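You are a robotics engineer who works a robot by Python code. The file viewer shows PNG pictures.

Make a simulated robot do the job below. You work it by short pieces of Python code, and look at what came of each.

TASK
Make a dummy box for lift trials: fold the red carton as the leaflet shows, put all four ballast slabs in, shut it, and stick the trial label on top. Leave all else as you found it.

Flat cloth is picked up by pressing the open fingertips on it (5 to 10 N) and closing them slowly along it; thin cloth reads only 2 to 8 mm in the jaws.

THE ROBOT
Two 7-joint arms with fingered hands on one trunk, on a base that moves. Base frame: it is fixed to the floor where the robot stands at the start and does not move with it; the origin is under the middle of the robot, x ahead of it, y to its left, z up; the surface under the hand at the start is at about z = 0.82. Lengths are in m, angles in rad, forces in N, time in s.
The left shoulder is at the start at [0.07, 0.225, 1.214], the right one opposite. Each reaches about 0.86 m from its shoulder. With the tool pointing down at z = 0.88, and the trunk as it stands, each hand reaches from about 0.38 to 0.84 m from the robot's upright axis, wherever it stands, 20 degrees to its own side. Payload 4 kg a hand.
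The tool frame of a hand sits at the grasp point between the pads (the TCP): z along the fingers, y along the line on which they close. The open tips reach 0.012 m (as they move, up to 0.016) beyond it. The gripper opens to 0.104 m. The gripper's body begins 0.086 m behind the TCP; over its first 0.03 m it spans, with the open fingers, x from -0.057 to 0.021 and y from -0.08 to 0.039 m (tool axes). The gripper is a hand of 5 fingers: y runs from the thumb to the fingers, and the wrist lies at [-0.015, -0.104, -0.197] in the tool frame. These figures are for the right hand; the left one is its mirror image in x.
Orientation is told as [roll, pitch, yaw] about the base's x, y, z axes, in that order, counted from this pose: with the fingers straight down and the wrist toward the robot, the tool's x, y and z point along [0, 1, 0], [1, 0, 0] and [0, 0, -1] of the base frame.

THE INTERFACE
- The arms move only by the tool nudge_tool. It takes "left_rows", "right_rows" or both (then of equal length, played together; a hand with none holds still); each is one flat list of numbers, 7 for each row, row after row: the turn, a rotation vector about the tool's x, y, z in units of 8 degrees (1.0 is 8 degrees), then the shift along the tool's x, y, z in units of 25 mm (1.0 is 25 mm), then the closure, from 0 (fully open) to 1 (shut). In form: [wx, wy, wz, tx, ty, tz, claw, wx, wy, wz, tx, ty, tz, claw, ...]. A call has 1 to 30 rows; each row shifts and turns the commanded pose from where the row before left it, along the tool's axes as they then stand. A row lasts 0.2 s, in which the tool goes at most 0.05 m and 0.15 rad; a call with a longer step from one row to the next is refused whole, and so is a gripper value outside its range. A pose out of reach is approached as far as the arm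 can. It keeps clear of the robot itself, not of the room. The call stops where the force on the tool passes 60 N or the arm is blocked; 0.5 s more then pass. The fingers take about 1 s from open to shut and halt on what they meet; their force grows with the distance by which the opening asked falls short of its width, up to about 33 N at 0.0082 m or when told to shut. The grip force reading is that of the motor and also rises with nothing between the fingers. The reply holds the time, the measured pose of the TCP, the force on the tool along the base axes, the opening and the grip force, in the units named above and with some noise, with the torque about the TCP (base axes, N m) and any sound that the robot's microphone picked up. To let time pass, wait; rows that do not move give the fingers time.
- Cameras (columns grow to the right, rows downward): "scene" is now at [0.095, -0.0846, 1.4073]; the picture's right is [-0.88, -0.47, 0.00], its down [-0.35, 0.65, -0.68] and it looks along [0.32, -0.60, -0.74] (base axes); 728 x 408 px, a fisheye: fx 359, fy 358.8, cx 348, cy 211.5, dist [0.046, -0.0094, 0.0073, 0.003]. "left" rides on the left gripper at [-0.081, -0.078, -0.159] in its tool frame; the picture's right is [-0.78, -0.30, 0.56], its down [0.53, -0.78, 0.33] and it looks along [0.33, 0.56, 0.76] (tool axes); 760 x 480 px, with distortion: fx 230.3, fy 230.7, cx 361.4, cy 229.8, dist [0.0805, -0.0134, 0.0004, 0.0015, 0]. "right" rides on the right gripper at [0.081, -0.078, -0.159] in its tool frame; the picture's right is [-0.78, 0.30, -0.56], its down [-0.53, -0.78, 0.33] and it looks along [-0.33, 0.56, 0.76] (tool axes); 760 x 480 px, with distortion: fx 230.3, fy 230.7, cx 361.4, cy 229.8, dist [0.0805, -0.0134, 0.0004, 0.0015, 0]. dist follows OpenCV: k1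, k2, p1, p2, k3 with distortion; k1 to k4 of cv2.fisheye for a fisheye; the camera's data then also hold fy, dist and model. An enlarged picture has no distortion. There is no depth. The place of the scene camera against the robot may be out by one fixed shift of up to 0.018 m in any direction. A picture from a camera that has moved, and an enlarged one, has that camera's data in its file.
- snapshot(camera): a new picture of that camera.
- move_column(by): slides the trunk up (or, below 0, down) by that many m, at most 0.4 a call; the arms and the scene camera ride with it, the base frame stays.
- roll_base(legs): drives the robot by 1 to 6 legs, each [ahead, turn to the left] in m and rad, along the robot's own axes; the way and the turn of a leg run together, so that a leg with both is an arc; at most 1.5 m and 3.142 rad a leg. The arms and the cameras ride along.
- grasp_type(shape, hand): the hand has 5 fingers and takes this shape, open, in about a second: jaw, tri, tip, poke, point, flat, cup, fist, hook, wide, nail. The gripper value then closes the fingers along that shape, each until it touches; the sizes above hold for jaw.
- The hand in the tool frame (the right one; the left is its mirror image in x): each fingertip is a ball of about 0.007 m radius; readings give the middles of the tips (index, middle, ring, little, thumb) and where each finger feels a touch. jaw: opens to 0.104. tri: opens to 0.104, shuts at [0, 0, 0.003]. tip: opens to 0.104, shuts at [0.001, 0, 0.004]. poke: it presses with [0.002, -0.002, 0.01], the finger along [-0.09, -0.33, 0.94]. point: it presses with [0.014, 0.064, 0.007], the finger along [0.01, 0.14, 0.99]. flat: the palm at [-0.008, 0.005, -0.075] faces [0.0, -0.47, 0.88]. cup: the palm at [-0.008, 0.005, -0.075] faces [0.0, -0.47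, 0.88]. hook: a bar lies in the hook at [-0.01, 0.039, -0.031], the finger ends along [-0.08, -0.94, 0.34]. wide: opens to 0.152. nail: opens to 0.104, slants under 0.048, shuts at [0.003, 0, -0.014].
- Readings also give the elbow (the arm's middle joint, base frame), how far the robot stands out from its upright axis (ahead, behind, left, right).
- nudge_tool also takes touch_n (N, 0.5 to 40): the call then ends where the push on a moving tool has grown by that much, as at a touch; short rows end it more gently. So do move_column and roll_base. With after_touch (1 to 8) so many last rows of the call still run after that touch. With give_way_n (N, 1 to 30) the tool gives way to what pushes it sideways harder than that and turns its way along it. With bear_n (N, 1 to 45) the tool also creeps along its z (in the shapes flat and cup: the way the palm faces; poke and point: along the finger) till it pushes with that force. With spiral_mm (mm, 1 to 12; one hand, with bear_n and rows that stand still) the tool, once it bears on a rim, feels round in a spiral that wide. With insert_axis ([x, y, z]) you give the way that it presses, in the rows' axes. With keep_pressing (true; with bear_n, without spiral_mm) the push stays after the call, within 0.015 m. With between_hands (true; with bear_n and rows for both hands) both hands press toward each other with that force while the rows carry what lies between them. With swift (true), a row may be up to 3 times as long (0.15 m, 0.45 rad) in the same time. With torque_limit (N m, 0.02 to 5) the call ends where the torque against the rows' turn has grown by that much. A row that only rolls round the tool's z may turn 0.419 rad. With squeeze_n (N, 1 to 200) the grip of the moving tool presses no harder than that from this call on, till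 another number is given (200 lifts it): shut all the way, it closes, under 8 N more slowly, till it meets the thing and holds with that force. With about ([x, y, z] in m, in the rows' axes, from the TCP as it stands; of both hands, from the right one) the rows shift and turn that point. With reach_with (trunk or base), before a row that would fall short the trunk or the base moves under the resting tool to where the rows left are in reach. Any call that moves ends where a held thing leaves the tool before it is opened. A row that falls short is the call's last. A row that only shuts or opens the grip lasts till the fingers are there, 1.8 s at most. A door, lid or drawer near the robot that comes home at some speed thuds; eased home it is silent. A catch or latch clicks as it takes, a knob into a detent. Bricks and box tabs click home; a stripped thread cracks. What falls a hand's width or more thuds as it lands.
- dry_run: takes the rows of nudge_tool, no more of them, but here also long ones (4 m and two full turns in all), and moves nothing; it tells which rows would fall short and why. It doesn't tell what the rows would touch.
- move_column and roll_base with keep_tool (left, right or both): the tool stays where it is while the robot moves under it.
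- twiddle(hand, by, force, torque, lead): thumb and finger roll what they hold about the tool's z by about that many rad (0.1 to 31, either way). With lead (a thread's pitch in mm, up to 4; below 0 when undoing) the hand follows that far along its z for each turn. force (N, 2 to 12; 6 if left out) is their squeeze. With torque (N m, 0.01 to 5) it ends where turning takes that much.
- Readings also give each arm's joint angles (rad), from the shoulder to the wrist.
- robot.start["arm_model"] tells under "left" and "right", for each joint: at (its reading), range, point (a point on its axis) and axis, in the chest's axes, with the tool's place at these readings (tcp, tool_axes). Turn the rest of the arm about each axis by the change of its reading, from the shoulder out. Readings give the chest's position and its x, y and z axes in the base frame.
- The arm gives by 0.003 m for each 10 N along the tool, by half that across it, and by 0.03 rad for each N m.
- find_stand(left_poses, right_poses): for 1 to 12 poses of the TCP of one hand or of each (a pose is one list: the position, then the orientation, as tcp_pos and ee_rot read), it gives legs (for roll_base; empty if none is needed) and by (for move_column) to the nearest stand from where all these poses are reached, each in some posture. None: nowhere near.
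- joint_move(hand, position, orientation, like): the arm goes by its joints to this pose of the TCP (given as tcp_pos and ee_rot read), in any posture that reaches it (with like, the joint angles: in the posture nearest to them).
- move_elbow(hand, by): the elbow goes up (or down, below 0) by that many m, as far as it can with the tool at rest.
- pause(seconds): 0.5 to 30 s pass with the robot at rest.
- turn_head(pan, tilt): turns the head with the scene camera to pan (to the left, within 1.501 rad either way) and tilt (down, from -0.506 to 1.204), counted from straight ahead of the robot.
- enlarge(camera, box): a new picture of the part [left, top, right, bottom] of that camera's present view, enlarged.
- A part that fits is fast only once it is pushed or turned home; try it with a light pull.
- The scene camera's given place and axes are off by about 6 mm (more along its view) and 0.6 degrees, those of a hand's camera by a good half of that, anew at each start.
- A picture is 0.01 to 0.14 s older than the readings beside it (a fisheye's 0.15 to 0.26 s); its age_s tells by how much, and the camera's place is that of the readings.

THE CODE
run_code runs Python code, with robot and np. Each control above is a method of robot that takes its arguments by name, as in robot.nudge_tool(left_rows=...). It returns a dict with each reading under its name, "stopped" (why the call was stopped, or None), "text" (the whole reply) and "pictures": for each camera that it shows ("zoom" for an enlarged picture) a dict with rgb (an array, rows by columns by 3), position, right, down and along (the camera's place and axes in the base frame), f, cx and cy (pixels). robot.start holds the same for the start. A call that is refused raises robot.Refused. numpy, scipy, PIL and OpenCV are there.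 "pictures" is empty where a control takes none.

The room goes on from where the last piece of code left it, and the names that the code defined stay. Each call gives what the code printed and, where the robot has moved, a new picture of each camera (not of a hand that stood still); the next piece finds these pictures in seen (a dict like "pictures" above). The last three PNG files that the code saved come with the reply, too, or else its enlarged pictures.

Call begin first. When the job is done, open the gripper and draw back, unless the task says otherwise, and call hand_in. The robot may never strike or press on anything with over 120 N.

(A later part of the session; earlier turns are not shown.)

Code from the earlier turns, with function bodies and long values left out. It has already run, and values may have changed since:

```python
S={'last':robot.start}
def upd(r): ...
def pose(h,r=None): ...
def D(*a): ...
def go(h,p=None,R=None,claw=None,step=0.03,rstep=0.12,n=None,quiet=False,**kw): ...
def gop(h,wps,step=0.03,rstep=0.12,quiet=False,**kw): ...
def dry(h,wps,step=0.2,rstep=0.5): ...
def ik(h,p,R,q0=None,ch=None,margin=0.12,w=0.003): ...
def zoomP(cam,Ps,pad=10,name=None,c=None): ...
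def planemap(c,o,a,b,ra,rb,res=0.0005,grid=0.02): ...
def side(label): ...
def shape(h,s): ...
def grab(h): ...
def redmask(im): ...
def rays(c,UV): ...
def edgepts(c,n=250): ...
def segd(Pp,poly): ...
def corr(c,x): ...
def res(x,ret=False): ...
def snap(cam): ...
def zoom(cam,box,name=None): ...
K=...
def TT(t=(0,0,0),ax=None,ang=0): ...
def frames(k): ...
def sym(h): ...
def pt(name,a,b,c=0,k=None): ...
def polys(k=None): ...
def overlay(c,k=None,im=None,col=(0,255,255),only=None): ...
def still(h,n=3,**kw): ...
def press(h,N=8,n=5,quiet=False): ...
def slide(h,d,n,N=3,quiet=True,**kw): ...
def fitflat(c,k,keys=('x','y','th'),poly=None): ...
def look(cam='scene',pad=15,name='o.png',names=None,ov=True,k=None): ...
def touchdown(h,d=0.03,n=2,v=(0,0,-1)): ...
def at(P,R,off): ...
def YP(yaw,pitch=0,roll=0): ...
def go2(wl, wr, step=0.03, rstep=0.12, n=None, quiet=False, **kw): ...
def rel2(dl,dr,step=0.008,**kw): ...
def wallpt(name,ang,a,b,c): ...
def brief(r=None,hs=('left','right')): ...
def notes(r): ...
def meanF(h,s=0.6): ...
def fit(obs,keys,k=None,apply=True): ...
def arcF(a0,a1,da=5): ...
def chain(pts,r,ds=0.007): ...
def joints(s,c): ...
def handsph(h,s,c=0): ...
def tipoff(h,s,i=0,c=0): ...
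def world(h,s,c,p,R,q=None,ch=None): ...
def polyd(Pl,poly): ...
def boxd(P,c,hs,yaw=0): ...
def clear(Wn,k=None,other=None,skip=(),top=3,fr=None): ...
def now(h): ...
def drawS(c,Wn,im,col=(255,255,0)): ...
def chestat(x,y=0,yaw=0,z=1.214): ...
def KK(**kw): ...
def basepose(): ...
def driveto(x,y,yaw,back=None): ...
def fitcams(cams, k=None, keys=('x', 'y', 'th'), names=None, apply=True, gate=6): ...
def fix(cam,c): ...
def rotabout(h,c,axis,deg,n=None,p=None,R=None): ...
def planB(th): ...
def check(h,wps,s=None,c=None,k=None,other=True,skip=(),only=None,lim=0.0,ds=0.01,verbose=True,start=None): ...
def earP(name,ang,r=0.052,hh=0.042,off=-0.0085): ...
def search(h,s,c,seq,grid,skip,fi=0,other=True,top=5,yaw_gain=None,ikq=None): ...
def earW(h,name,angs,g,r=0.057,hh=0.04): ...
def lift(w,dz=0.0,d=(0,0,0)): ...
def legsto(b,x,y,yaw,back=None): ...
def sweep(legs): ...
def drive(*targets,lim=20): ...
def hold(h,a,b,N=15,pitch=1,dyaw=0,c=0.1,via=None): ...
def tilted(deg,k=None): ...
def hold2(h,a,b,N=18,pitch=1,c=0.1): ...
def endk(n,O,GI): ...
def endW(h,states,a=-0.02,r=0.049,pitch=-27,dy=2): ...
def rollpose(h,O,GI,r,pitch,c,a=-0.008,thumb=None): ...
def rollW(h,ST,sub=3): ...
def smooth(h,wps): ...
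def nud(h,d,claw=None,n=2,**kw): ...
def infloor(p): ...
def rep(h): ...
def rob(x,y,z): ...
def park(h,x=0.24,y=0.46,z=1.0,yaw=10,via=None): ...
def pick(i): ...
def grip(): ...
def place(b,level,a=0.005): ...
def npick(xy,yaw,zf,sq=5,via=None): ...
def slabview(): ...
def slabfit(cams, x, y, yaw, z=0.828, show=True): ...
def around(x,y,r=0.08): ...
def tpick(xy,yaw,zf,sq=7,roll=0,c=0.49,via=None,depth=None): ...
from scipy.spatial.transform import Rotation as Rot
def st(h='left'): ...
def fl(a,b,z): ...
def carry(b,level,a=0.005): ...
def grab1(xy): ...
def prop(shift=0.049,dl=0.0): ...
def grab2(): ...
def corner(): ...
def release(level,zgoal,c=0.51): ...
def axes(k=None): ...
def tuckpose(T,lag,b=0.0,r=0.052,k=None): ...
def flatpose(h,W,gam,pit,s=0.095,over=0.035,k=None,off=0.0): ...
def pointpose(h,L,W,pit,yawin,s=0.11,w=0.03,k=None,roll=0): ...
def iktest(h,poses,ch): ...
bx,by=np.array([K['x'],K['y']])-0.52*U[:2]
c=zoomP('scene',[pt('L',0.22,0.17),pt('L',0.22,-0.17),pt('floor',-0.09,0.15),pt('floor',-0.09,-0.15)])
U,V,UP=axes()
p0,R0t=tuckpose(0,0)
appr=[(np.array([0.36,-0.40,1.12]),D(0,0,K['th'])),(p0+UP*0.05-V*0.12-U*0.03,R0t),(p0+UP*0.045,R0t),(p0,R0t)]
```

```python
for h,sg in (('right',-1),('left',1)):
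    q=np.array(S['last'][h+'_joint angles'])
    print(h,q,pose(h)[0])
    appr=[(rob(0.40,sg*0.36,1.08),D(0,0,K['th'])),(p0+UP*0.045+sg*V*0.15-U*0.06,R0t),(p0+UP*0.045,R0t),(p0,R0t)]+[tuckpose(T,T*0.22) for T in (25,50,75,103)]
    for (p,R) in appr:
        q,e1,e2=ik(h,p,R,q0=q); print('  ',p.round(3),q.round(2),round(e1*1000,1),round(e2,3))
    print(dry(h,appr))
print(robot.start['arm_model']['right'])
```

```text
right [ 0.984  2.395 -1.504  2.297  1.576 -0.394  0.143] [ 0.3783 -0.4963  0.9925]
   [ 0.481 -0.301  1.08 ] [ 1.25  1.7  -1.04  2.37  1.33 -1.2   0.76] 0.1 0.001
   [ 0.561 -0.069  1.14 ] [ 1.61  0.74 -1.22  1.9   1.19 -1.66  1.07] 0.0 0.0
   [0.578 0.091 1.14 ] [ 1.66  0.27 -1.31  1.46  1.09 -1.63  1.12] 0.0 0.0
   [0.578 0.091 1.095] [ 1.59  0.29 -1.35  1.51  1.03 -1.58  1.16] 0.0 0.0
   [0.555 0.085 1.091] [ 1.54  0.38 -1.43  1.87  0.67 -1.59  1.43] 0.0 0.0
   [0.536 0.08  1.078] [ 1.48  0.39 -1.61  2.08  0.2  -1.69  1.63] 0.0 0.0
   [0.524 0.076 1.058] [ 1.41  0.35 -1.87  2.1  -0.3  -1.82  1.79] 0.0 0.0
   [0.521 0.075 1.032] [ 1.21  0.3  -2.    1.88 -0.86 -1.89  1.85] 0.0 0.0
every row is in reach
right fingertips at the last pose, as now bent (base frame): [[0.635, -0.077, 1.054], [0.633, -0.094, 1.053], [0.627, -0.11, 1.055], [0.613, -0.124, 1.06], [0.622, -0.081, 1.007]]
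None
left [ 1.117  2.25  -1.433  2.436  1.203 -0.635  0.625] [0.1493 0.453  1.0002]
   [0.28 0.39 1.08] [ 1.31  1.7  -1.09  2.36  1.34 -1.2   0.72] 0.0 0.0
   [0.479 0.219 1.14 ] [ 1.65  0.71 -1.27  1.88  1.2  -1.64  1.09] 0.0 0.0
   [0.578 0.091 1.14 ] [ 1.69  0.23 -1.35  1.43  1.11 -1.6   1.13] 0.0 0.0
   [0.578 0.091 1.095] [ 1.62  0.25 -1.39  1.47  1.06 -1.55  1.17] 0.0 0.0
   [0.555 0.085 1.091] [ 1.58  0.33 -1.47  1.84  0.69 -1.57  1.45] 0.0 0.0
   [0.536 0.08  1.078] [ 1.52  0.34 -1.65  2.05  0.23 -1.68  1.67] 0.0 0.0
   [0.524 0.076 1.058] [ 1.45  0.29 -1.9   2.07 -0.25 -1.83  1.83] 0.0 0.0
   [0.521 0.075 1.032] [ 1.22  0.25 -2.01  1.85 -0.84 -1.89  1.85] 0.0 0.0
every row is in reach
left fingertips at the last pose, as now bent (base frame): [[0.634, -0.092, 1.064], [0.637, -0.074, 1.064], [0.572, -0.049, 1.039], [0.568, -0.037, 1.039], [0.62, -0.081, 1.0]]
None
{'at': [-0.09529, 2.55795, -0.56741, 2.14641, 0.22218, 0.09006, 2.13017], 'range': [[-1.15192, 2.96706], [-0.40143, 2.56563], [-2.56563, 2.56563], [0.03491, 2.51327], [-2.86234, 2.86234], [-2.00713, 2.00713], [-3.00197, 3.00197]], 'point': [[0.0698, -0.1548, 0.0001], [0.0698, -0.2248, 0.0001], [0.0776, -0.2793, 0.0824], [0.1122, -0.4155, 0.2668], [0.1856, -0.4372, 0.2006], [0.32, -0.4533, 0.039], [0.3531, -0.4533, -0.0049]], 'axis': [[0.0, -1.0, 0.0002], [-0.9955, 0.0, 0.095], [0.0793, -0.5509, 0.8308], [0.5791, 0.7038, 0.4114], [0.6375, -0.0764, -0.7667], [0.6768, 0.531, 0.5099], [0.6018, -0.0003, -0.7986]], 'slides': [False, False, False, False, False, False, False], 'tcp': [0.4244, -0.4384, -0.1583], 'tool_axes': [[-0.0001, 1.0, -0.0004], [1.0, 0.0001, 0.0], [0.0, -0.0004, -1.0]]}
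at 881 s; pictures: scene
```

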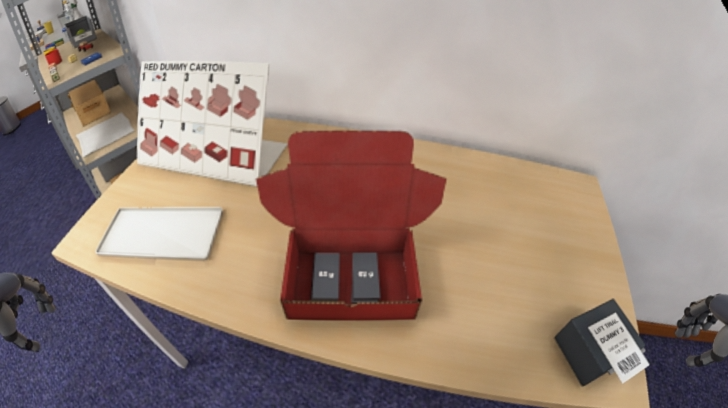

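```python
def tuckpose(T,lag,b=0.0,r=0.051,k=None,lean=18):
    k=k or K
    U,V,UP=axes(k)
    al=np.radians(T+k['L']+k['B']-90); ah=al-np.radians(lag)
    d=lambda a:-np.sin(a)*U+np.cos(a)*UP
    n=lambda a:np.cos(a)*U+np.sin(a)*UP
    R=np.column_stack([np.cross(n(ah),-d(ah)),n(ah),-d(ah)])
    R=R@Rot.from_rotvec([0,np.radians(lean),0]).as_matrix()
    P=pt('L',0.15,b,0,k)+r*d(al)
    return P-R@np.array([0,0,0.004]),R
p0,R0t=tuckpose(0,0)
print(R0t[:,2]@V)
shape('right','tri')
appr=[(rob(0.40,-0.36,1.08),D(0,0,K['th'])),(p0+UP*0.05-V*0.15-U*0.06,R0t),(p0+UP*0.04,R0t)]
ok=check('right',appr,s='tri',c=0.6,lim=10)
wl_=[(fl(0.06,0.33,0.97),YP(K['th']-100,-25,0))]
ok2=check('left',wl_,lim=20)
assert ok and ok2
gop('right',[(p,R,0.6) for p,R in appr],step=0.035)
gop('left',[(p,R,None) for p,R in wl_],step=0.035)
look('left',name='o2.png')
```

```text
0.3090169943749475
check right ik -0.0 [(20.7, 'middleT', 'T'), (75.5, 'indexT', 'label'), (76.8, 'indexT', 'printer'), (82.4, 'middleT', 'L')]
check left ik -0.0 [(110.3, 'thumbT', 'tray'), (118.9, 'middle', 'WL'), (126.3, 'thumbT', 'table'), (177.1, 'middle', 'L')]
  right [0.5799 0.0918 1.1332] rpy [17.9  3.6 15.8] F [0.1 0.4 0.9] w 0.0426 tri touch None
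  left [0.4565 0.3996 0.9714] rpy [ -0.1 -25.2 -84.3] F [ 0.1 -0.5 -0.4] w 0.05 tri touch None
at 891 s; pictures: scene, right, left, o2.png
```

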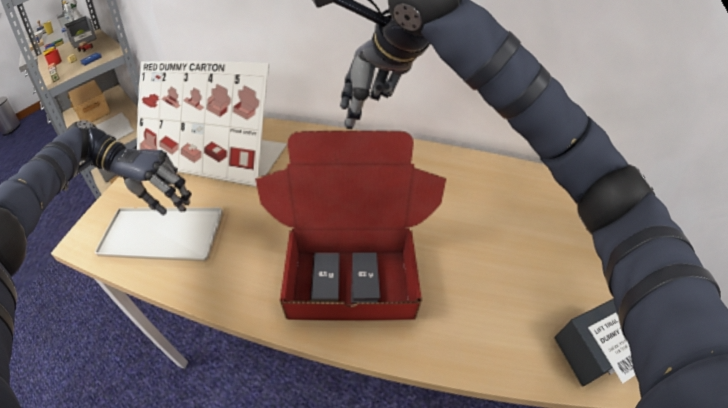

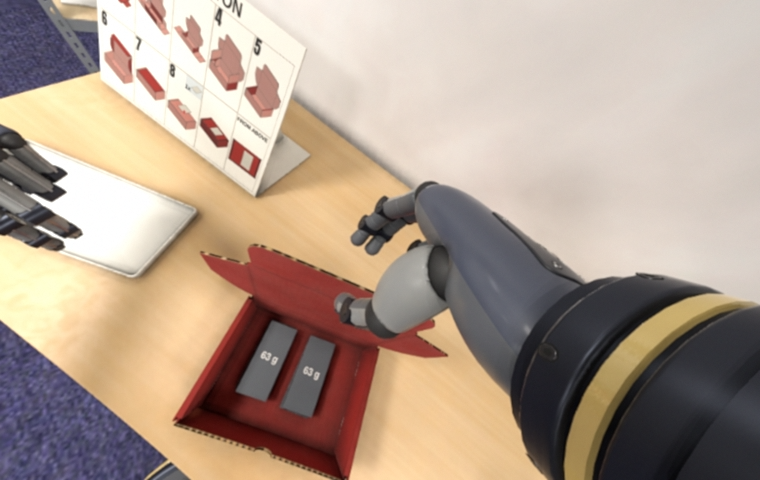

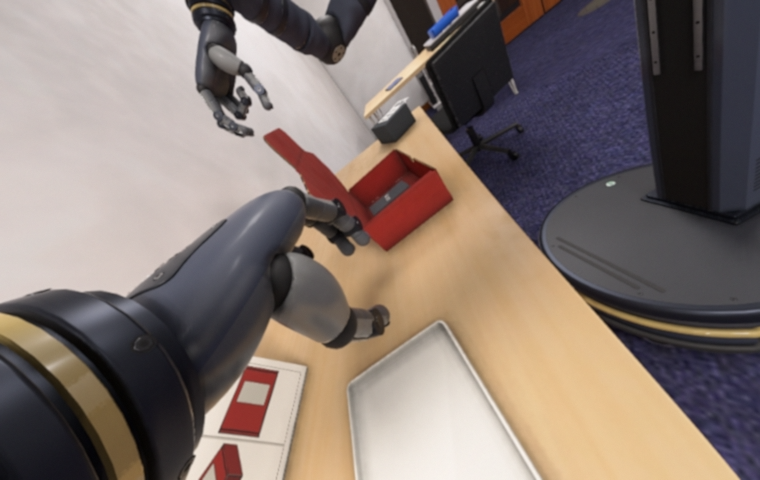

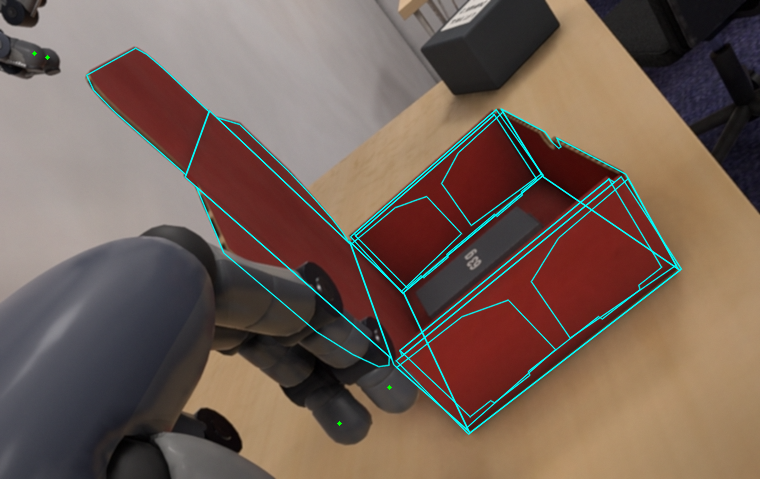

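```python
go('right',p0,R0t,claw=0.7,step=0.012)
nud('right',[0,0,0],claw=1.0,n=4,squeeze_n=25)
st('right')
look('left',name='o2.png')
z=zoom('right',[270,170,450,350],name='z2.png')
```

```text
right [0.5776 0.0886 1.094 ] rpy [18.   3.6 15.8] F [-0.3 -0.3  0.2] w 0.0303 tri touch None
right [0.5779 0.0887 1.0947] w 0.0005 gf 25.0 F [1.0, 0.3, 0.5] touch [[0.0076, 0.0009, 0.0028], [-0.0101, 0.0001, 0.0032], None, None, [-0.0009, -0.0025, 0.0024]]
at 895 s; pictures: scene, right, o2.png, z2.png
```

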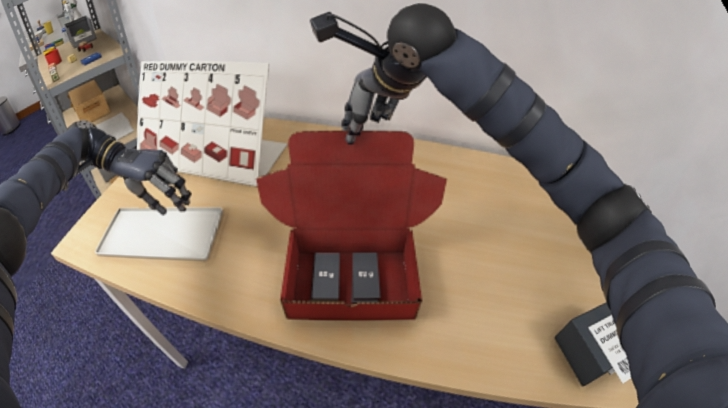

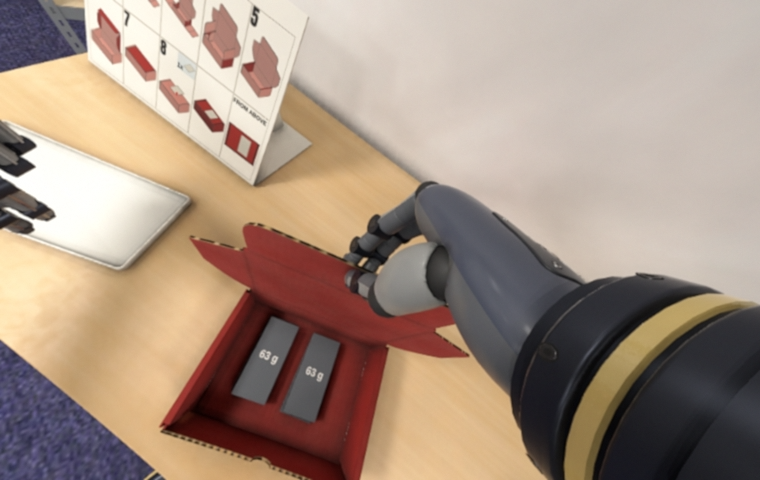

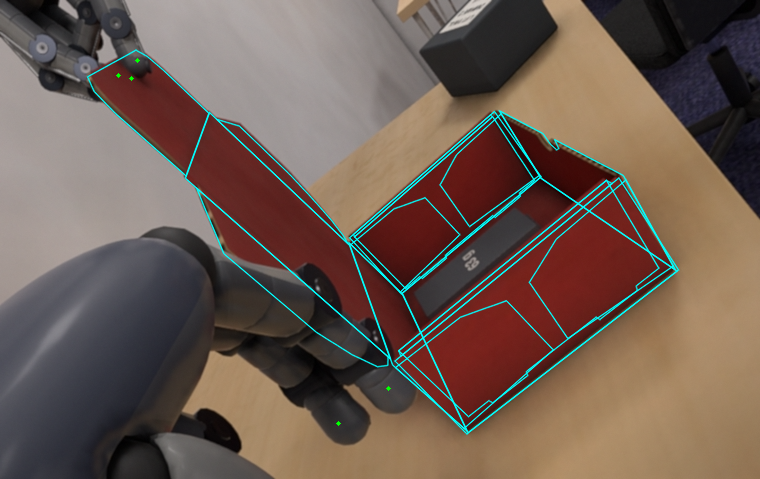

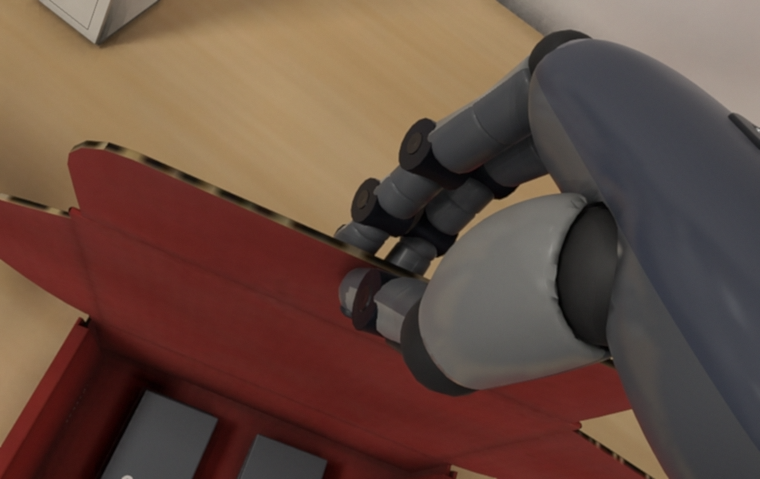

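```python
wps=[tuckpose(T,lag)+(None,) for T,lag in [(5,-3),(10,-5),(17,-5),(24,-4),(32,-2),(40,0)]]
gop('right',wps,step=0.008,rstep=0.07)
st('right'); print(S['last']['right_ft_torque'])
look('left',name='o2.png',k=KK(T=40))
look('scene',name='o1.png',k=KK(T=40))
```

```text
right [0.5408 0.0796 1.0911] rpy [ 18.7 -36.5  15.3] F [-0.8 -1.3 11.3] w 0.0004 tri touch [[0.0091, 0.0034, 0.0028], [-0.0094, 0.0011, 0.0023], None, None, [0.0002, -0.0012, 0.0031]]
right [0.5408 0.0796 1.0911] w 0.0004 gf 24.9 F [-1.3, -0.9, 11.3] touch [[0.0091, 0.0034, 0.0028], [-0.0094, 0.0011, 0.0023], None, None, [0.0002, -0.0012, 0.0031]]
[0.03, -0.02, -0.01]
at 898 s; pictures: scene, right, o2.png, o1.png
```

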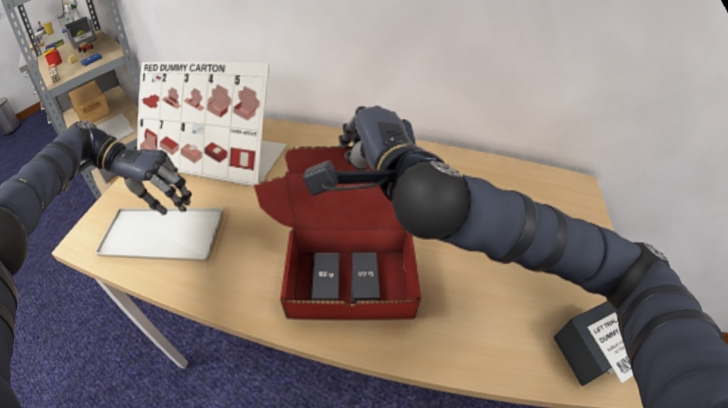

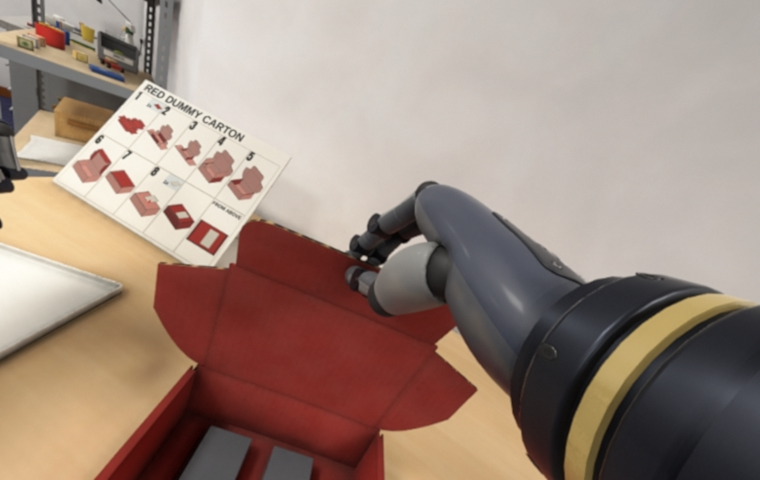

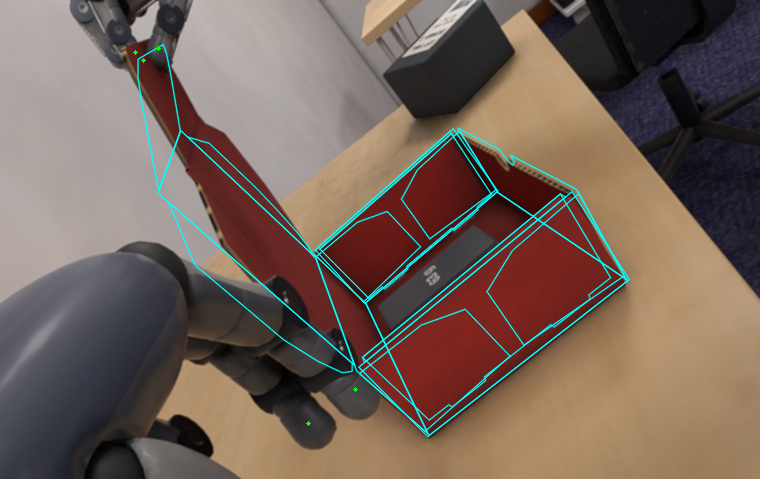

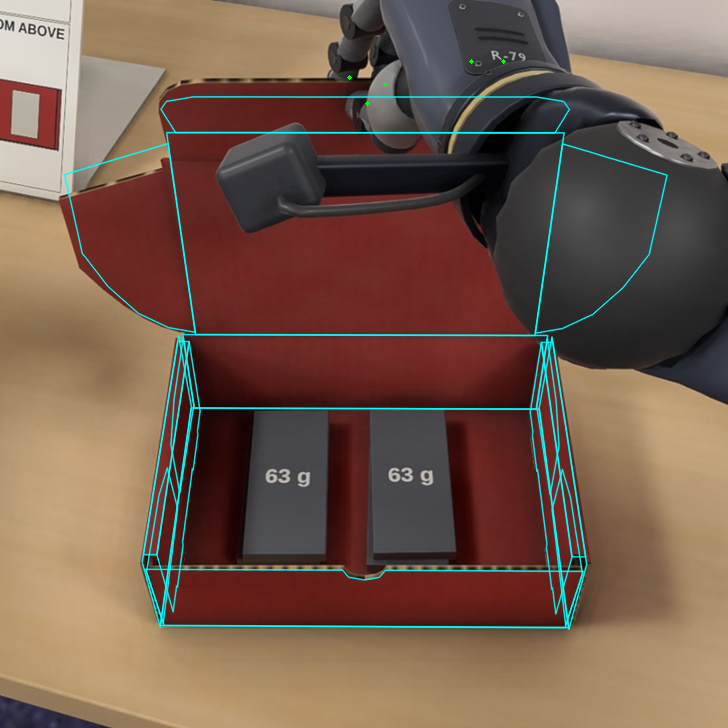

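```python
def PTS(): return [pt('L',0.22,0.17),pt('L',0.22,-0.17),pt('floor',-0.09,0.15),pt('floor',-0.09,-0.15),pt('L',0.05,0.17),pt('L',0.05,-0.17)]
cL=zoomP('left',PTS(),name='z1.png'); cS=zoomP('scene',PTS()); cR=snap('right')
k=KK(L=9,T=2)
r=fitcams([cL,cS,cR],k=k,keys=('L','T'),apply=False)
print(r)
print(tuckpose(40,0)[0],pose('right')[0])
z=zoomP('left',[pt('L',0.26,0.1),pt('L',0.26,-0.1),pt('L',0.12,0.1),pt('L',0.2,0,0.06),pt('L',0.12,-0.1)],name='z2.png')
```

```text
{'L': 6.8508, 'T': 10.5239} med 1.58
None
[0.5435 0.0804 1.0832] [0.5408 0.0796 1.0911]
at 898 s; pictures: z1.png, z2.png
```

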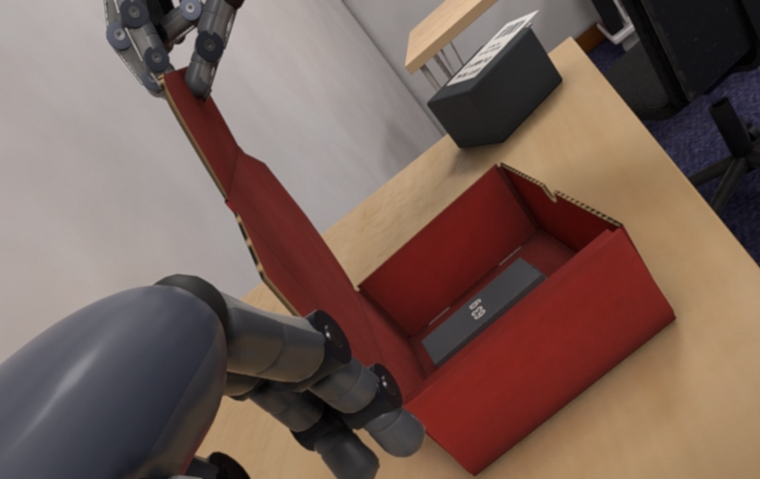

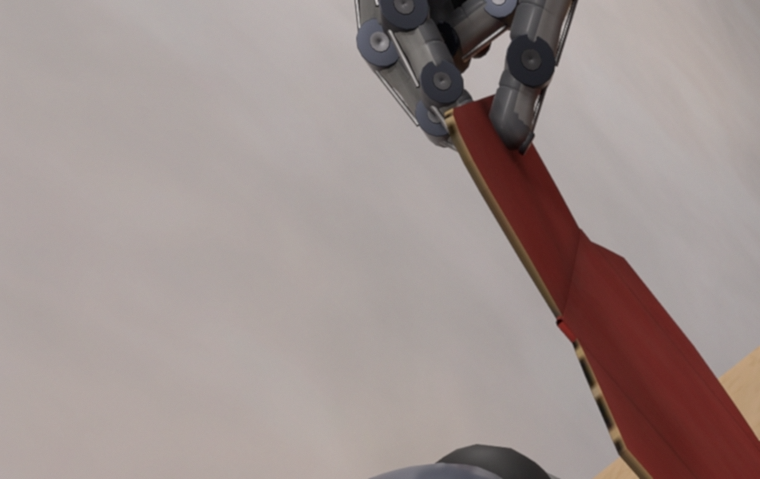

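```python
wps=[tuckpose(T,lag)+(None,) for T,lag in [(44,2),(50,4),(56,7)]]
gop('right',wps,step=0.004,rstep=0.05)
st('right'); print(S['last']['right_ft_torque'], wps[-1][0])
def LT(L,T,keys=('L','T'),name='o2.png',**kw):
    cL=zoomP('left',PTS()); cS=zoomP('scene',PTS()); cR=snap('right')
    k=KK(L=L,T=T,**kw)
    fitcams([cL,cS,cR],k=k,keys=keys,apply=False)
LT(0,55)
look('left',name='o2.png',k=KK(T=56))
```

```text
right [0.5311 0.0764 1.0819] rpy [ 18.4 -46.5  15.6] F [-1.3 -3.2 21.3] w 0.0012 tri touch [[0.009, 0.0079, 0.0027], [-0.0094, 0.0065, 0.004], None, None, [0.0015, 0.0049, 0.0012]]
right [0.5311 0.0764 1.0819] w 0.0012 gf 24.9 F [-2.5, -2.4, 21.3] touch [[0.009, 0.0079, 0.0027], [-0.0094, 0.0065, 0.004], None, None, [0.0015, 0.0049, 0.0012]]
[-0.03, -0.2, -0.02] [0.5333 0.0776 1.0729]
{'L': 7.2021, 'T': 15.6876} med 1.08
at 900 s; pictures: scene, right, o2.png
```

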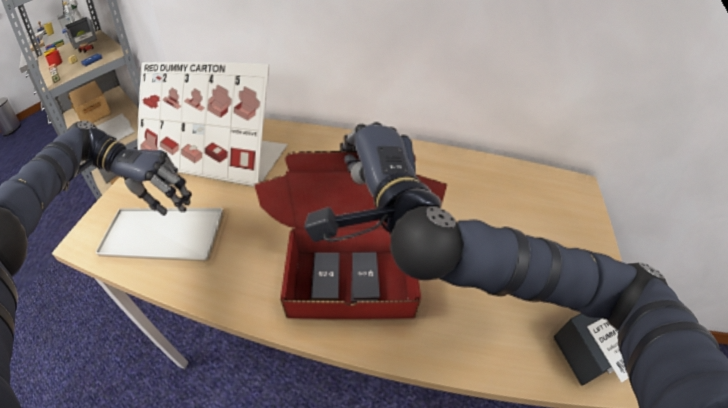

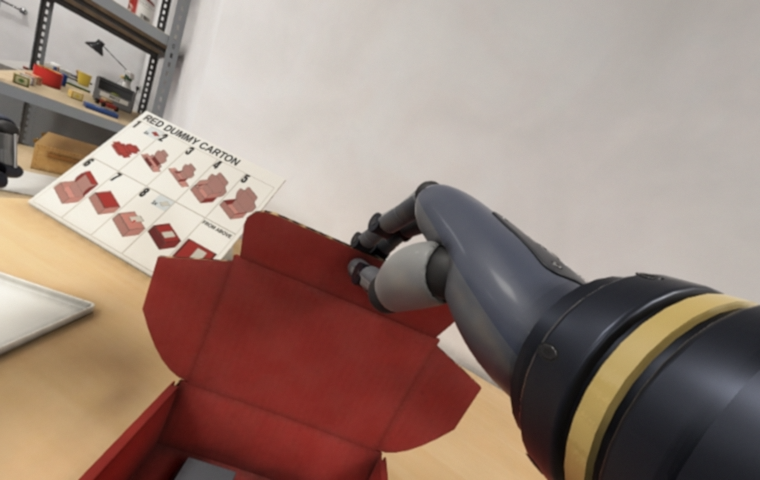

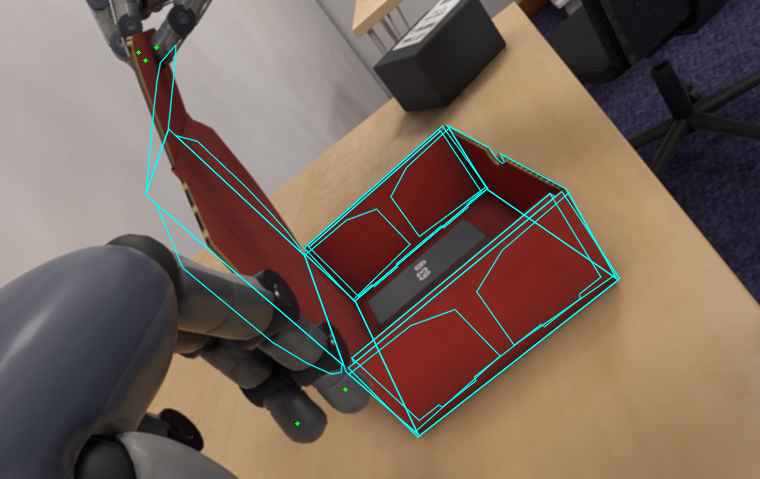

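```python
wps=[tuckpose(T,lag)+(None,) for T,lag in [(59,10),(62,13)]]
gop('right',wps,step=0.002,rstep=0.05)
st('right'); print(S['last']['right_ft_torque'], wps[-1][0])
upd(robot.pause(seconds=1.0)); st('right')
look('left',name='o2.png',k=KK(T=62))
```

```text
right [0.5335 0.0762 1.0611] rpy [ 17.  -45.1  16. ] F [ 0.7 -4.3 10.5] w 0.0 tri touch [[0.0123, 0.0031, 0.0057], [-0.006, 0.0066, 0.0094], None, None, [0.003, -0.0011, -0.0002]]
right [0.5335 0.0762 1.0611] w 0.0 gf 24.1 F [-1.1, -4.2, 10.5] touch [[0.0123, 0.0031, 0.0057], [-0.006, 0.0066, 0.0094], None, None, [0.003, -0.0011, -0.0002]]
[-0.02, -0.29, -0.16] [0.5304 0.0767 1.0685]
right [0.5333 0.077  1.0615] w 0.0008 gf 24.8 F [-1.2, -3.8, 11.6] touch [[0.0053, 0.0043, 0.0067], [-0.0053, 0.0058, 0.0087], None, None, [0.0022, -0.0015, 0.0002]]
at 903 s; pictures: scene, right, o2.png
```

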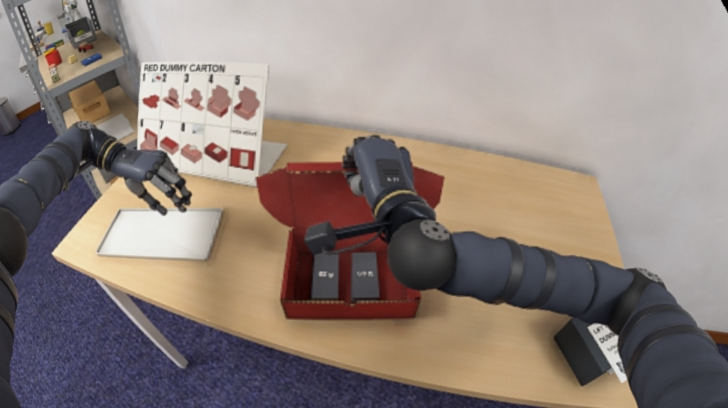

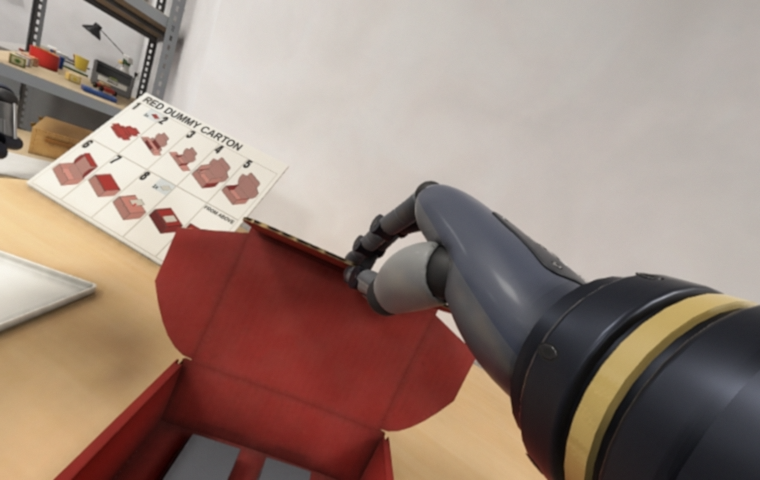

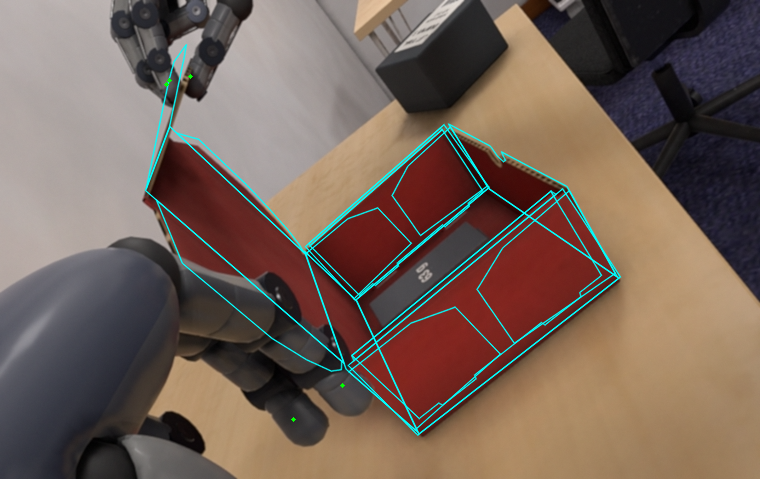

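```python
LT(-1,75,keys=('L','T','x','y','th'))
look('scene',name='o1.png',k=KK(T=75))
```

```text
{'L': -1.7576, 'T': 69.0202, 'x': 0.4875, 'y': 0.0683, 'th': 15.7696} med 1.12
at 903 s; pictures: o1.png
```

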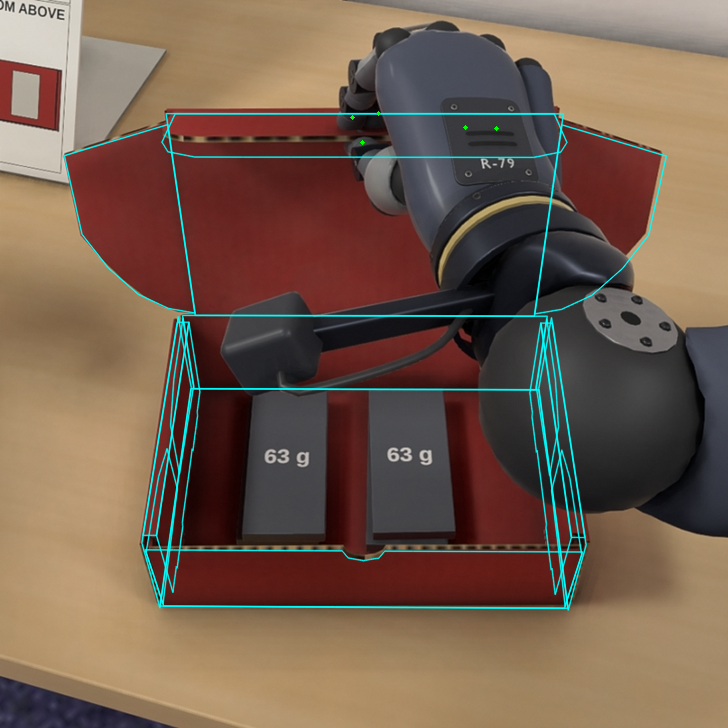

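```python
wps=[tuckpose(T,lag,r=0.053)+(None,) for T,lag in [(70,15),(76,12),(84,13),(90,15),(96,17)]]
gop('right',wps,step=0.005,rstep=0.06,squeeze_n=12)
st('right'); print(S['last']['right_ft_torque'], wps[-1][0])
LT(0,95,keys=('L','T','x','y','th'))
look('left',name='o2.png',k=KK(T=96))
```

```text
right [0.5185 0.0749 1.0343] rpy [ 18.6 -74.5  15.5] F [-1.  -1.1  8. ] w 0.0003 tri touch [[0.0091, 0.0048, 0.0062], [-0.0109, 0.0066, 0.0088], None, None, [0.0022, 0.0005, 0.0]]
right [0.5185 0.0749 1.0343] w 0.0003 gf 12.5 F [-1.4, -0.6, 8.0] touch [[0.0091, 0.0048, 0.0062], [-0.0109, 0.0066, 0.0088], None, None, [0.0022, 0.0005, 0.0]]
[-0.12, -0.27, -0.04] [0.5202 0.0739 1.0379]
{'L': 1.9258, 'T': 92.47, 'x': 0.4873, 'y': 0.0709, 'th': 15.8901} med 1.28
at 906 s; pictures: scene, right, o2.png
```

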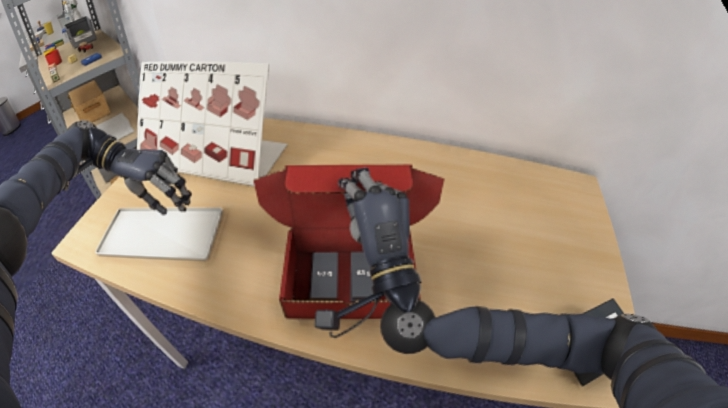

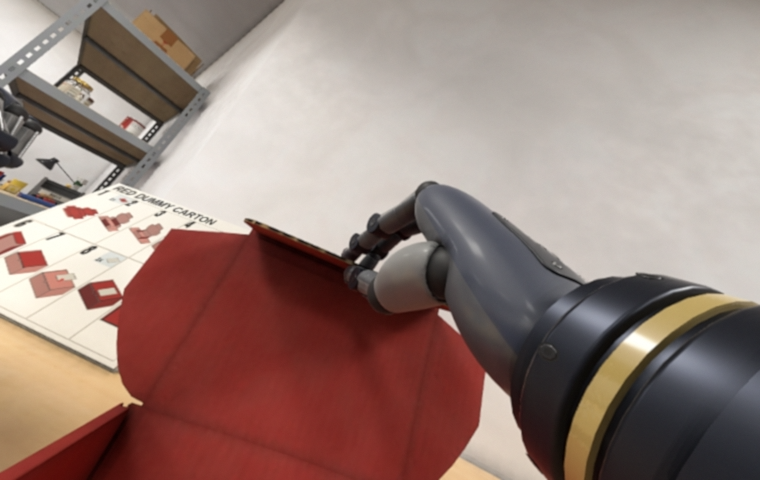

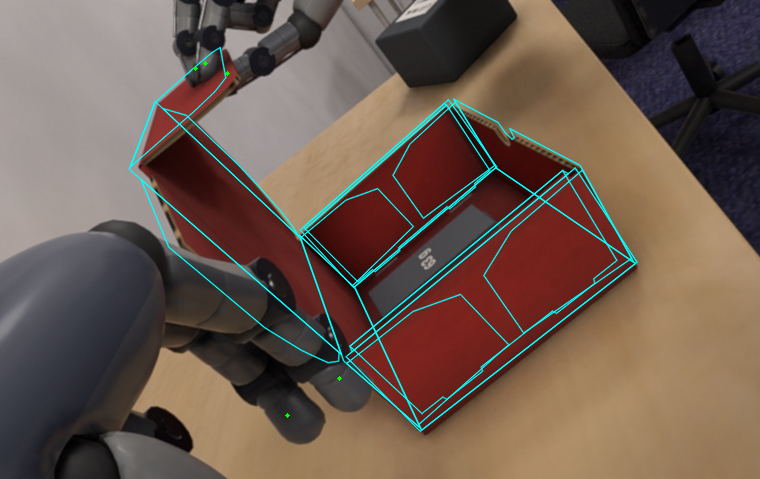

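```python
K['y']=0.069
wps=[tuckpose(T,lag,r=0.053)+(None,) for T,lag in [(85,14),(70,10),(56,5)]]
gop('right',wps,step=0.008,rstep=0.08)
st('right')
nud('right',[0,0,0],claw=0.55,n=3,squeeze_n=200)
st('right')
p,R=pose('right')
gop('right',[(p-R[:,2]*0.05,R,None),(p-R[:,2]*0.06-V*0.2,R,None)],step=0.025)
cL=zoomP('left',PTS()); cS=zoomP('scene',PTS()); cR=snap('right')
K['T']=52
fitcams([cL,cS,cR],keys=('L','T','x','y','th'))
look('left',name='o2.png'); look('scene',name='o1.png')
```

```text
right [0.5338 0.081  1.069 ] rpy [ 17.6 -46.6  16.2] F [ 0.7 -1.2  0.5] w 0.0002 tri touch [[0.008, 0.0037, 0.006], [-0.0104, 0.0048, 0.0056], None, None, [0.0021, 0.0, 0.0012]]
right [0.5338 0.081  1.069 ] w 0.0002 gf 11.9 F [0.1, -1.4, 0.5] touch [[0.008, 0.0037, 0.006], [-0.0104, 0.0048, 0.0056], None, None, [0.0021, 0.0, 0.0012]]
right [0.5339 0.0812 1.0689] w 0.047 gf 0.1 F [-0.3, -0.2, 0.4] touch None
  right [ 0.5534 -0.1413  1.1059] rpy [ 17.7 -46.6  16. ] F [ 0.8 -0.1 -0.4] w 0.0467 tri touch None
{'L': -0.0658, 'T': 54.7338, 'x': 0.4889, 'y': 0.0686, 'th': 16.7358} med 1.49
at 912 s; pictures: scene, right, o2.png, o1.png
```

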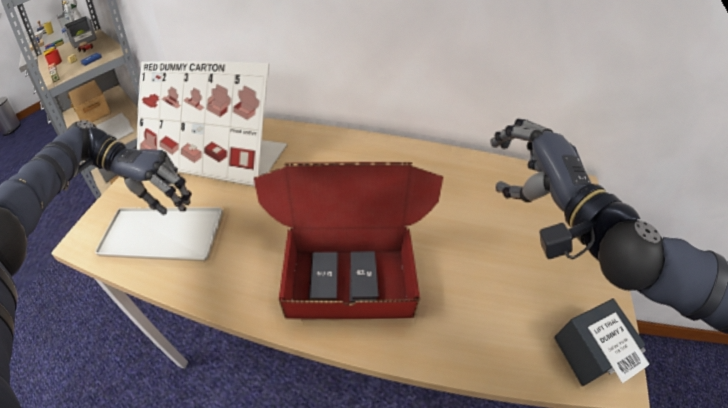

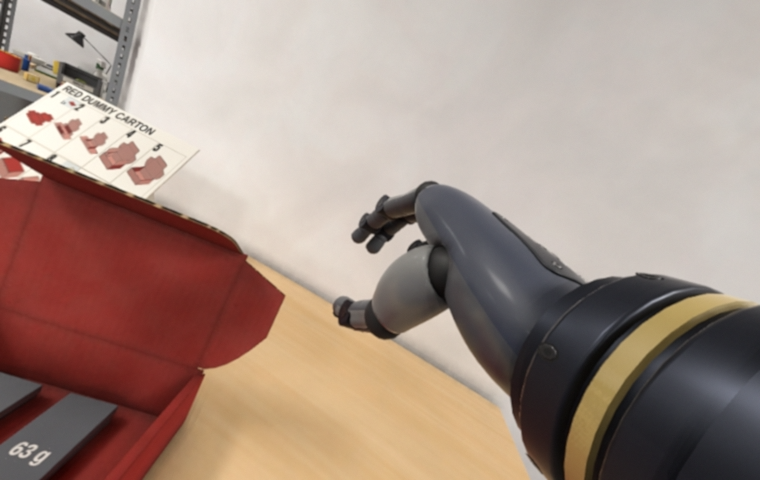

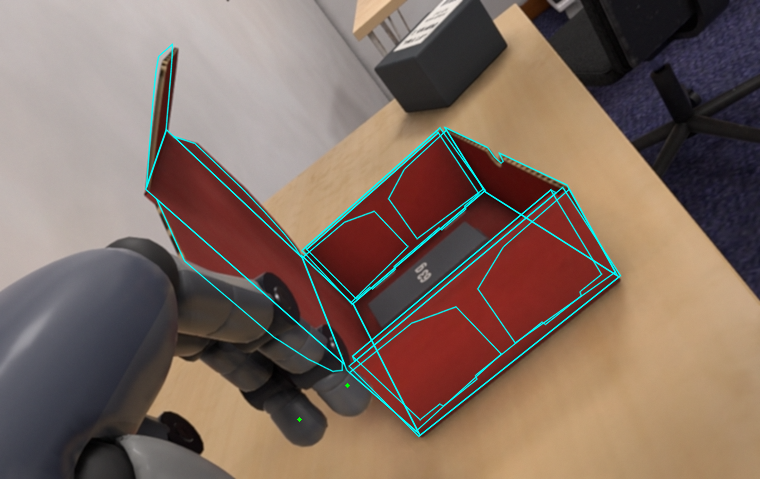

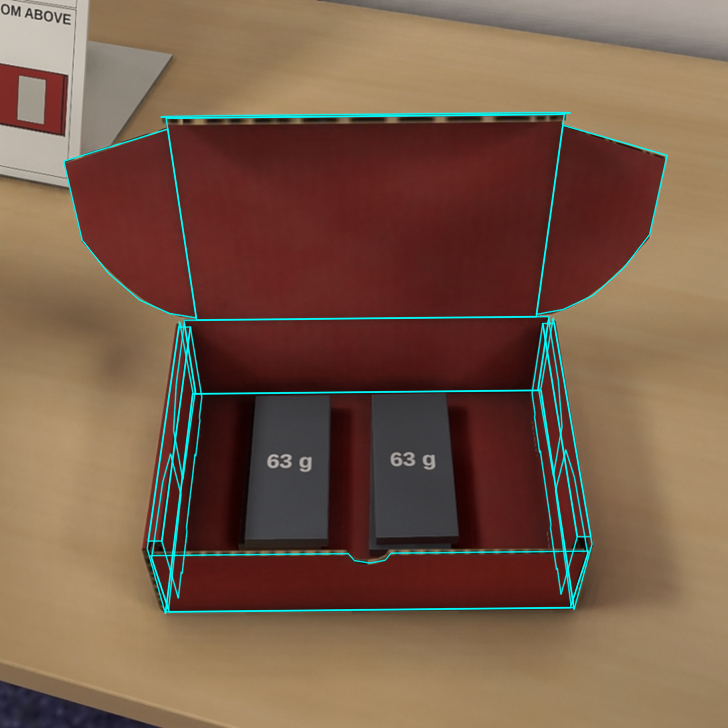

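```python
U,V,UP=axes()
def wingpose(h,W,lag,s=0.097,w=0.048,lean=20,k=None,back=0.0):
    k=k or K
    sg=1 if h=='left' else -1
    o=pt('L',0,0,0,k); es=pt('L',1,0,0,k)-o; eb=pt('L',0,1,0,k)-o; ec=pt('L',0,0,1,k)-o   # ec: inward normal (towards robot)
    d=lambda a: sg*np.cos(np.radians(a))*eb+np.sin(np.radians(a))*ec
    n=lambda a: sg*np.sin(np.radians(a))*eb-np.cos(np.radians(a))*ec
    Wh=W-lag; l=np.radians(lean)
    zt=-d(Wh)*np.cos(l)-es*np.sin(l); yt=n(Wh)
    R=np.column_stack([np.cross(yt,zt),yt,zt])
    P=o+s*es+sg*0.1048*eb+w*d(W)
    return P-R@np.array([0,0,0.004+back]),R
qs={h:np.array(S['last'][h+'_joint angles']) for h in ('left','right')}
for W,lag,bk in [(0,0,0.05),(0,0,0),(10,-15,0),(30,-8,0),(60,10,0),(80,18,0),(95,24,0)]:
    ws={}
    o=[]
    for h in ('left','right'):
        p,R=wingpose(h,W,lag,back=bk)
        q,e1,e2=ik(h,p,R,q0=qs[h]); qs[h]=q; o.append((round(e1*1000,1),q.round(2)))
        ws[h]=world(h,'tri',1.0,p,R,q)
    print(W,lag,o[0],o[1][0])
    print('    ',clear(ws['left'],KK(WL=W,WR=W),other=ws['right'],skip=('WL',),top=4),clear(ws['right'],KK(WL=W,WR=W),skip=('WR',),top=3))
```

```text
0 0 (np.float64(0.1), array([ 1.13,  1.09, -1.44,  1.57,  2.74, -0.4 , -0.09])) 0.1
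     [(25.7, 'indexT', 'WL'), (84.2, 'indexT', 'L'), (93.1, 'indexT', 'T'), (128.2, 'middleT', 'OL')] [(25.7, 'indexT', 'WR'), (84.2, 'indexT', 'L'), (93.1, 'indexT', 'T')]
0 0 (np.float64(0.0), array([ 1.12,  1.02, -1.48,  1.61,  2.72, -0.27, -0.08])) 0.0
     [(-1.3, 'middleT', 'WL'), (37.5, 'indexT', 'L'), (59.7, 'indexT', 'T'), (88.1, 'middleT', 'OL')] [(-1.3, 'indexT', 'WR'), (37.5, 'indexT', 'L'), (59.7, 'indexT', 'T')]
10 -15 (np.float64(0.1), array([ 1.49,  1.03, -2.03,  1.97,  2.74,  0.52,  0.17])) 0.0
     [(-2.3, 'middleT', 'WL'), (39.0, 'thumbT', 'L'), (61.2, 'indexT', 'T'), (88.5, 'middleT', 'OL')] [(-2.3, 'middleT', 'WR'), (39.0, 'thumbT', 'L'), (61.2, 'indexT', 'T')]
30 -8 (np.float64(4.0), array([ 1.75,  0.83, -2.45,  2.1 ,  2.74,  1.  ,  0.46])) 0.0
     [(-1.8, 'middleT', 'WL'), (38.5, 'indexT', 'L'), (60.3, 'indexT', 'T'), (87.3, 'middleT', 'GL')] [(-1.8, 'middleT', 'WR'), (38.5, 'indexT', 'L'), (60.3, 'indexT', 'T')]
60 10 (np.float64(4.1), array([ 0.22,  0.51, -0.66,  2.2 ,  2.74,  1.15, -0.86])) 0.0
     [(-1.9, 'indexT', 'WL'), (36.3, 'indexT', 'L'), (57.6, 'indexT', 'T'), (82.9, 'middleT', 'GL')] [(-1.9, 'indexT', 'WR'), (36.3, 'indexT', 'L'), (57.6, 'indexT', 'T')]
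80 18 (np.float64(0.0), array([ 0.25,  0.33, -0.71,  2.18,  2.57,  1.39, -0.88])) 0.0
     [(-2.5, 'indexT', 'WL'), (35.3, 'indexT', 'L'), (55.4, 'indexT', 'T'), (75.7, 'little', 'GL')] [(-2.5, 'indexT', 'WR'), (35.3, 'indexT', 'L'), (55.4, 'indexT', 'T')]
95 24 (np.float64(0.0), array([ 0.28,  0.19, -0.78,  2.09,  2.38,  1.54, -0.85])) 0.0
     [(-3.0, 'indexT', 'WL'), (34.7, 'indexT', 'L'), (40.9, 'wrist', 'other'), (54.0, 'indexT', 'T')] [(-3.0, 'indexT', 'WR'), (34.7, 'indexT', 'L'), (54.0, 'indexT', 'T')]
at 912 s; pictures: none, as the robot has not moved
```

```python
seqW=[(0,0,0.05),(0,0,0),(5,-10,0),(10,-15,0),(20,-12,0),(30,-8,0),(40,-2,0),(50,4,0),(60,10,0),(70,14,0),(80,18,0),(88,21,0),(95,24,0)]
RNG=np.array(robot.start['arm_model']['right']['range'])
rng=np.random.default_rng(0)
def pathik(h,poses,q0,ch=None):
    q=q0; Q=[]; e=0
    for p,R in poses:
        q,e1,e2=ik(h,p,R,q0=q,ch=ch); Q.append(q); e=max(e,e1*1000+e2*100)
    Q=np.array(Q)
    return e,np.abs(np.diff(Q,axis=0)).max(),np.minimum(Q-RNG[:,0],RNG[:,1]-Q).min(),Q
for lean in (10,25,40,55):
    poses=[wingpose('right',W,lag,back=bk,lean=lean) for W,lag,bk in seqW]
    for q0 in ([1.1,1.0,-1.5,1.6,2.7,-0.3,-0.1],[1.5,1.2,-1.5,1.6,1.0,-0.8,1.5],[0.3,0.8,-0.6,1.6,2.0,0.5,-0.3],[1.8,1.0,-2.2,1.6,0.3,-0.5,2.5]):
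        e,dq,mg,Q=pathik('right',poses,np.array(q0))
        print(lean,round(e,1),round(dq,2),round(mg,2),Q[1].round(2),Q[-1].round(2))
```

```text
10 0.1 0.44 0.12 [ 0.78  0.95 -1.06  1.5   2.7  -0.45 -0.12] [ 0.54  0.49 -1.14  2.08  2.47  1.64 -0.35]
10 0.3 0.85 0.34 [ 1.38  0.97 -1.95  1.5   0.66  0.5   2.21] [ 0.04  0.06 -0.57  2.08 -0.96 -1.14  2.32]
10 0.1 0.53 0.18 [ 0.6   0.86 -0.75  1.5   2.32 -0.54  0.14] [ 0.68  0.54 -1.3   2.08  2.55  1.72 -0.24]
10 0.2 0.79 0.34 [ 1.34  0.98 -1.89  1.5   0.59  0.48  2.26] [ 0.06  0.1  -0.6   2.08 -0.94 -1.18  2.35]
25 28.2 1.16 0.12 [ 1.24  1.03 -1.59  1.59  2.61 -0.31  0.02] [ 0.03 -0.24 -0.39  2.13  2.28  1.2  -1.36]
25 0.2 0.82 0.29 [ 0.75  0.93 -0.88  1.59  1.91 -0.55  0.48] [ 0.17  0.04 -0.58  2.13 -0.76 -1.44  2.01]
25 0.2 0.88 0.29 [ 0.8   0.96 -0.96  1.59  1.97 -0.51  0.46] [ 0.19  0.06 -0.6   2.13 -0.74 -1.46  2.04]
25 0.1 0.44 0.12 [ 1.59  0.98 -2.08  1.59  0.34  0.29  2.45] [ 0.94  0.55 -1.42  2.13 -0.17 -1.89  2.85]
40 7.0 1.24 0.12 [ 1.65  0.98 -2.01  1.67  2.14 -0.24  0.52] [ 1.25  0.55 -1.56  2.1   0.32 -1.89  2.88]
40 0.2 0.73 0.12 [ 1.12  1.   -1.28  1.67  1.64 -0.54  0.78] [ 0.5   0.21 -0.76  2.09 -0.43 -1.89  2.04]
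40 0.1 0.6 0.12 [ 0.9   0.94 -0.97  1.67  1.52 -0.68  0.78] [ 0.5   0.21 -0.76  2.09 -0.43 -1.89  2.04]
40 7.0 0.81 0.12 [ 1.26  1.02 -1.48  1.67  1.73 -0.45  0.76] [ 1.25  0.55 -1.56  2.1   0.32 -1.89  2.88]
55 0.2 0.59 0.12 [ 1.52  0.96 -1.71  1.72  1.42 -0.59  1.04] [ 1.48  0.48 -1.67  1.98  0.73 -1.89  2.86]
55 0.1 0.54 0.12 [ 1.34  0.97 -1.47  1.72  1.36 -0.69  1.01] [ 1.48  0.48 -1.67  1.98  0.73 -1.89  2.86]
55 0.2 0.44 0.12 [ 0.97  0.88 -0.95  1.72  1.22 -0.94  0.91] [ 1.48  0.48 -1.67  1.98  0.73 -1.89  2.86]
55 0.3 0.62 0.12 [ 1.61  0.95 -1.83  1.72  1.45 -0.53  1.05] [ 1.48  0.48 -1.67  1.98  0.73 -1.89  2.86]
at 912 s; pictures: none, as the robot has not moved
```

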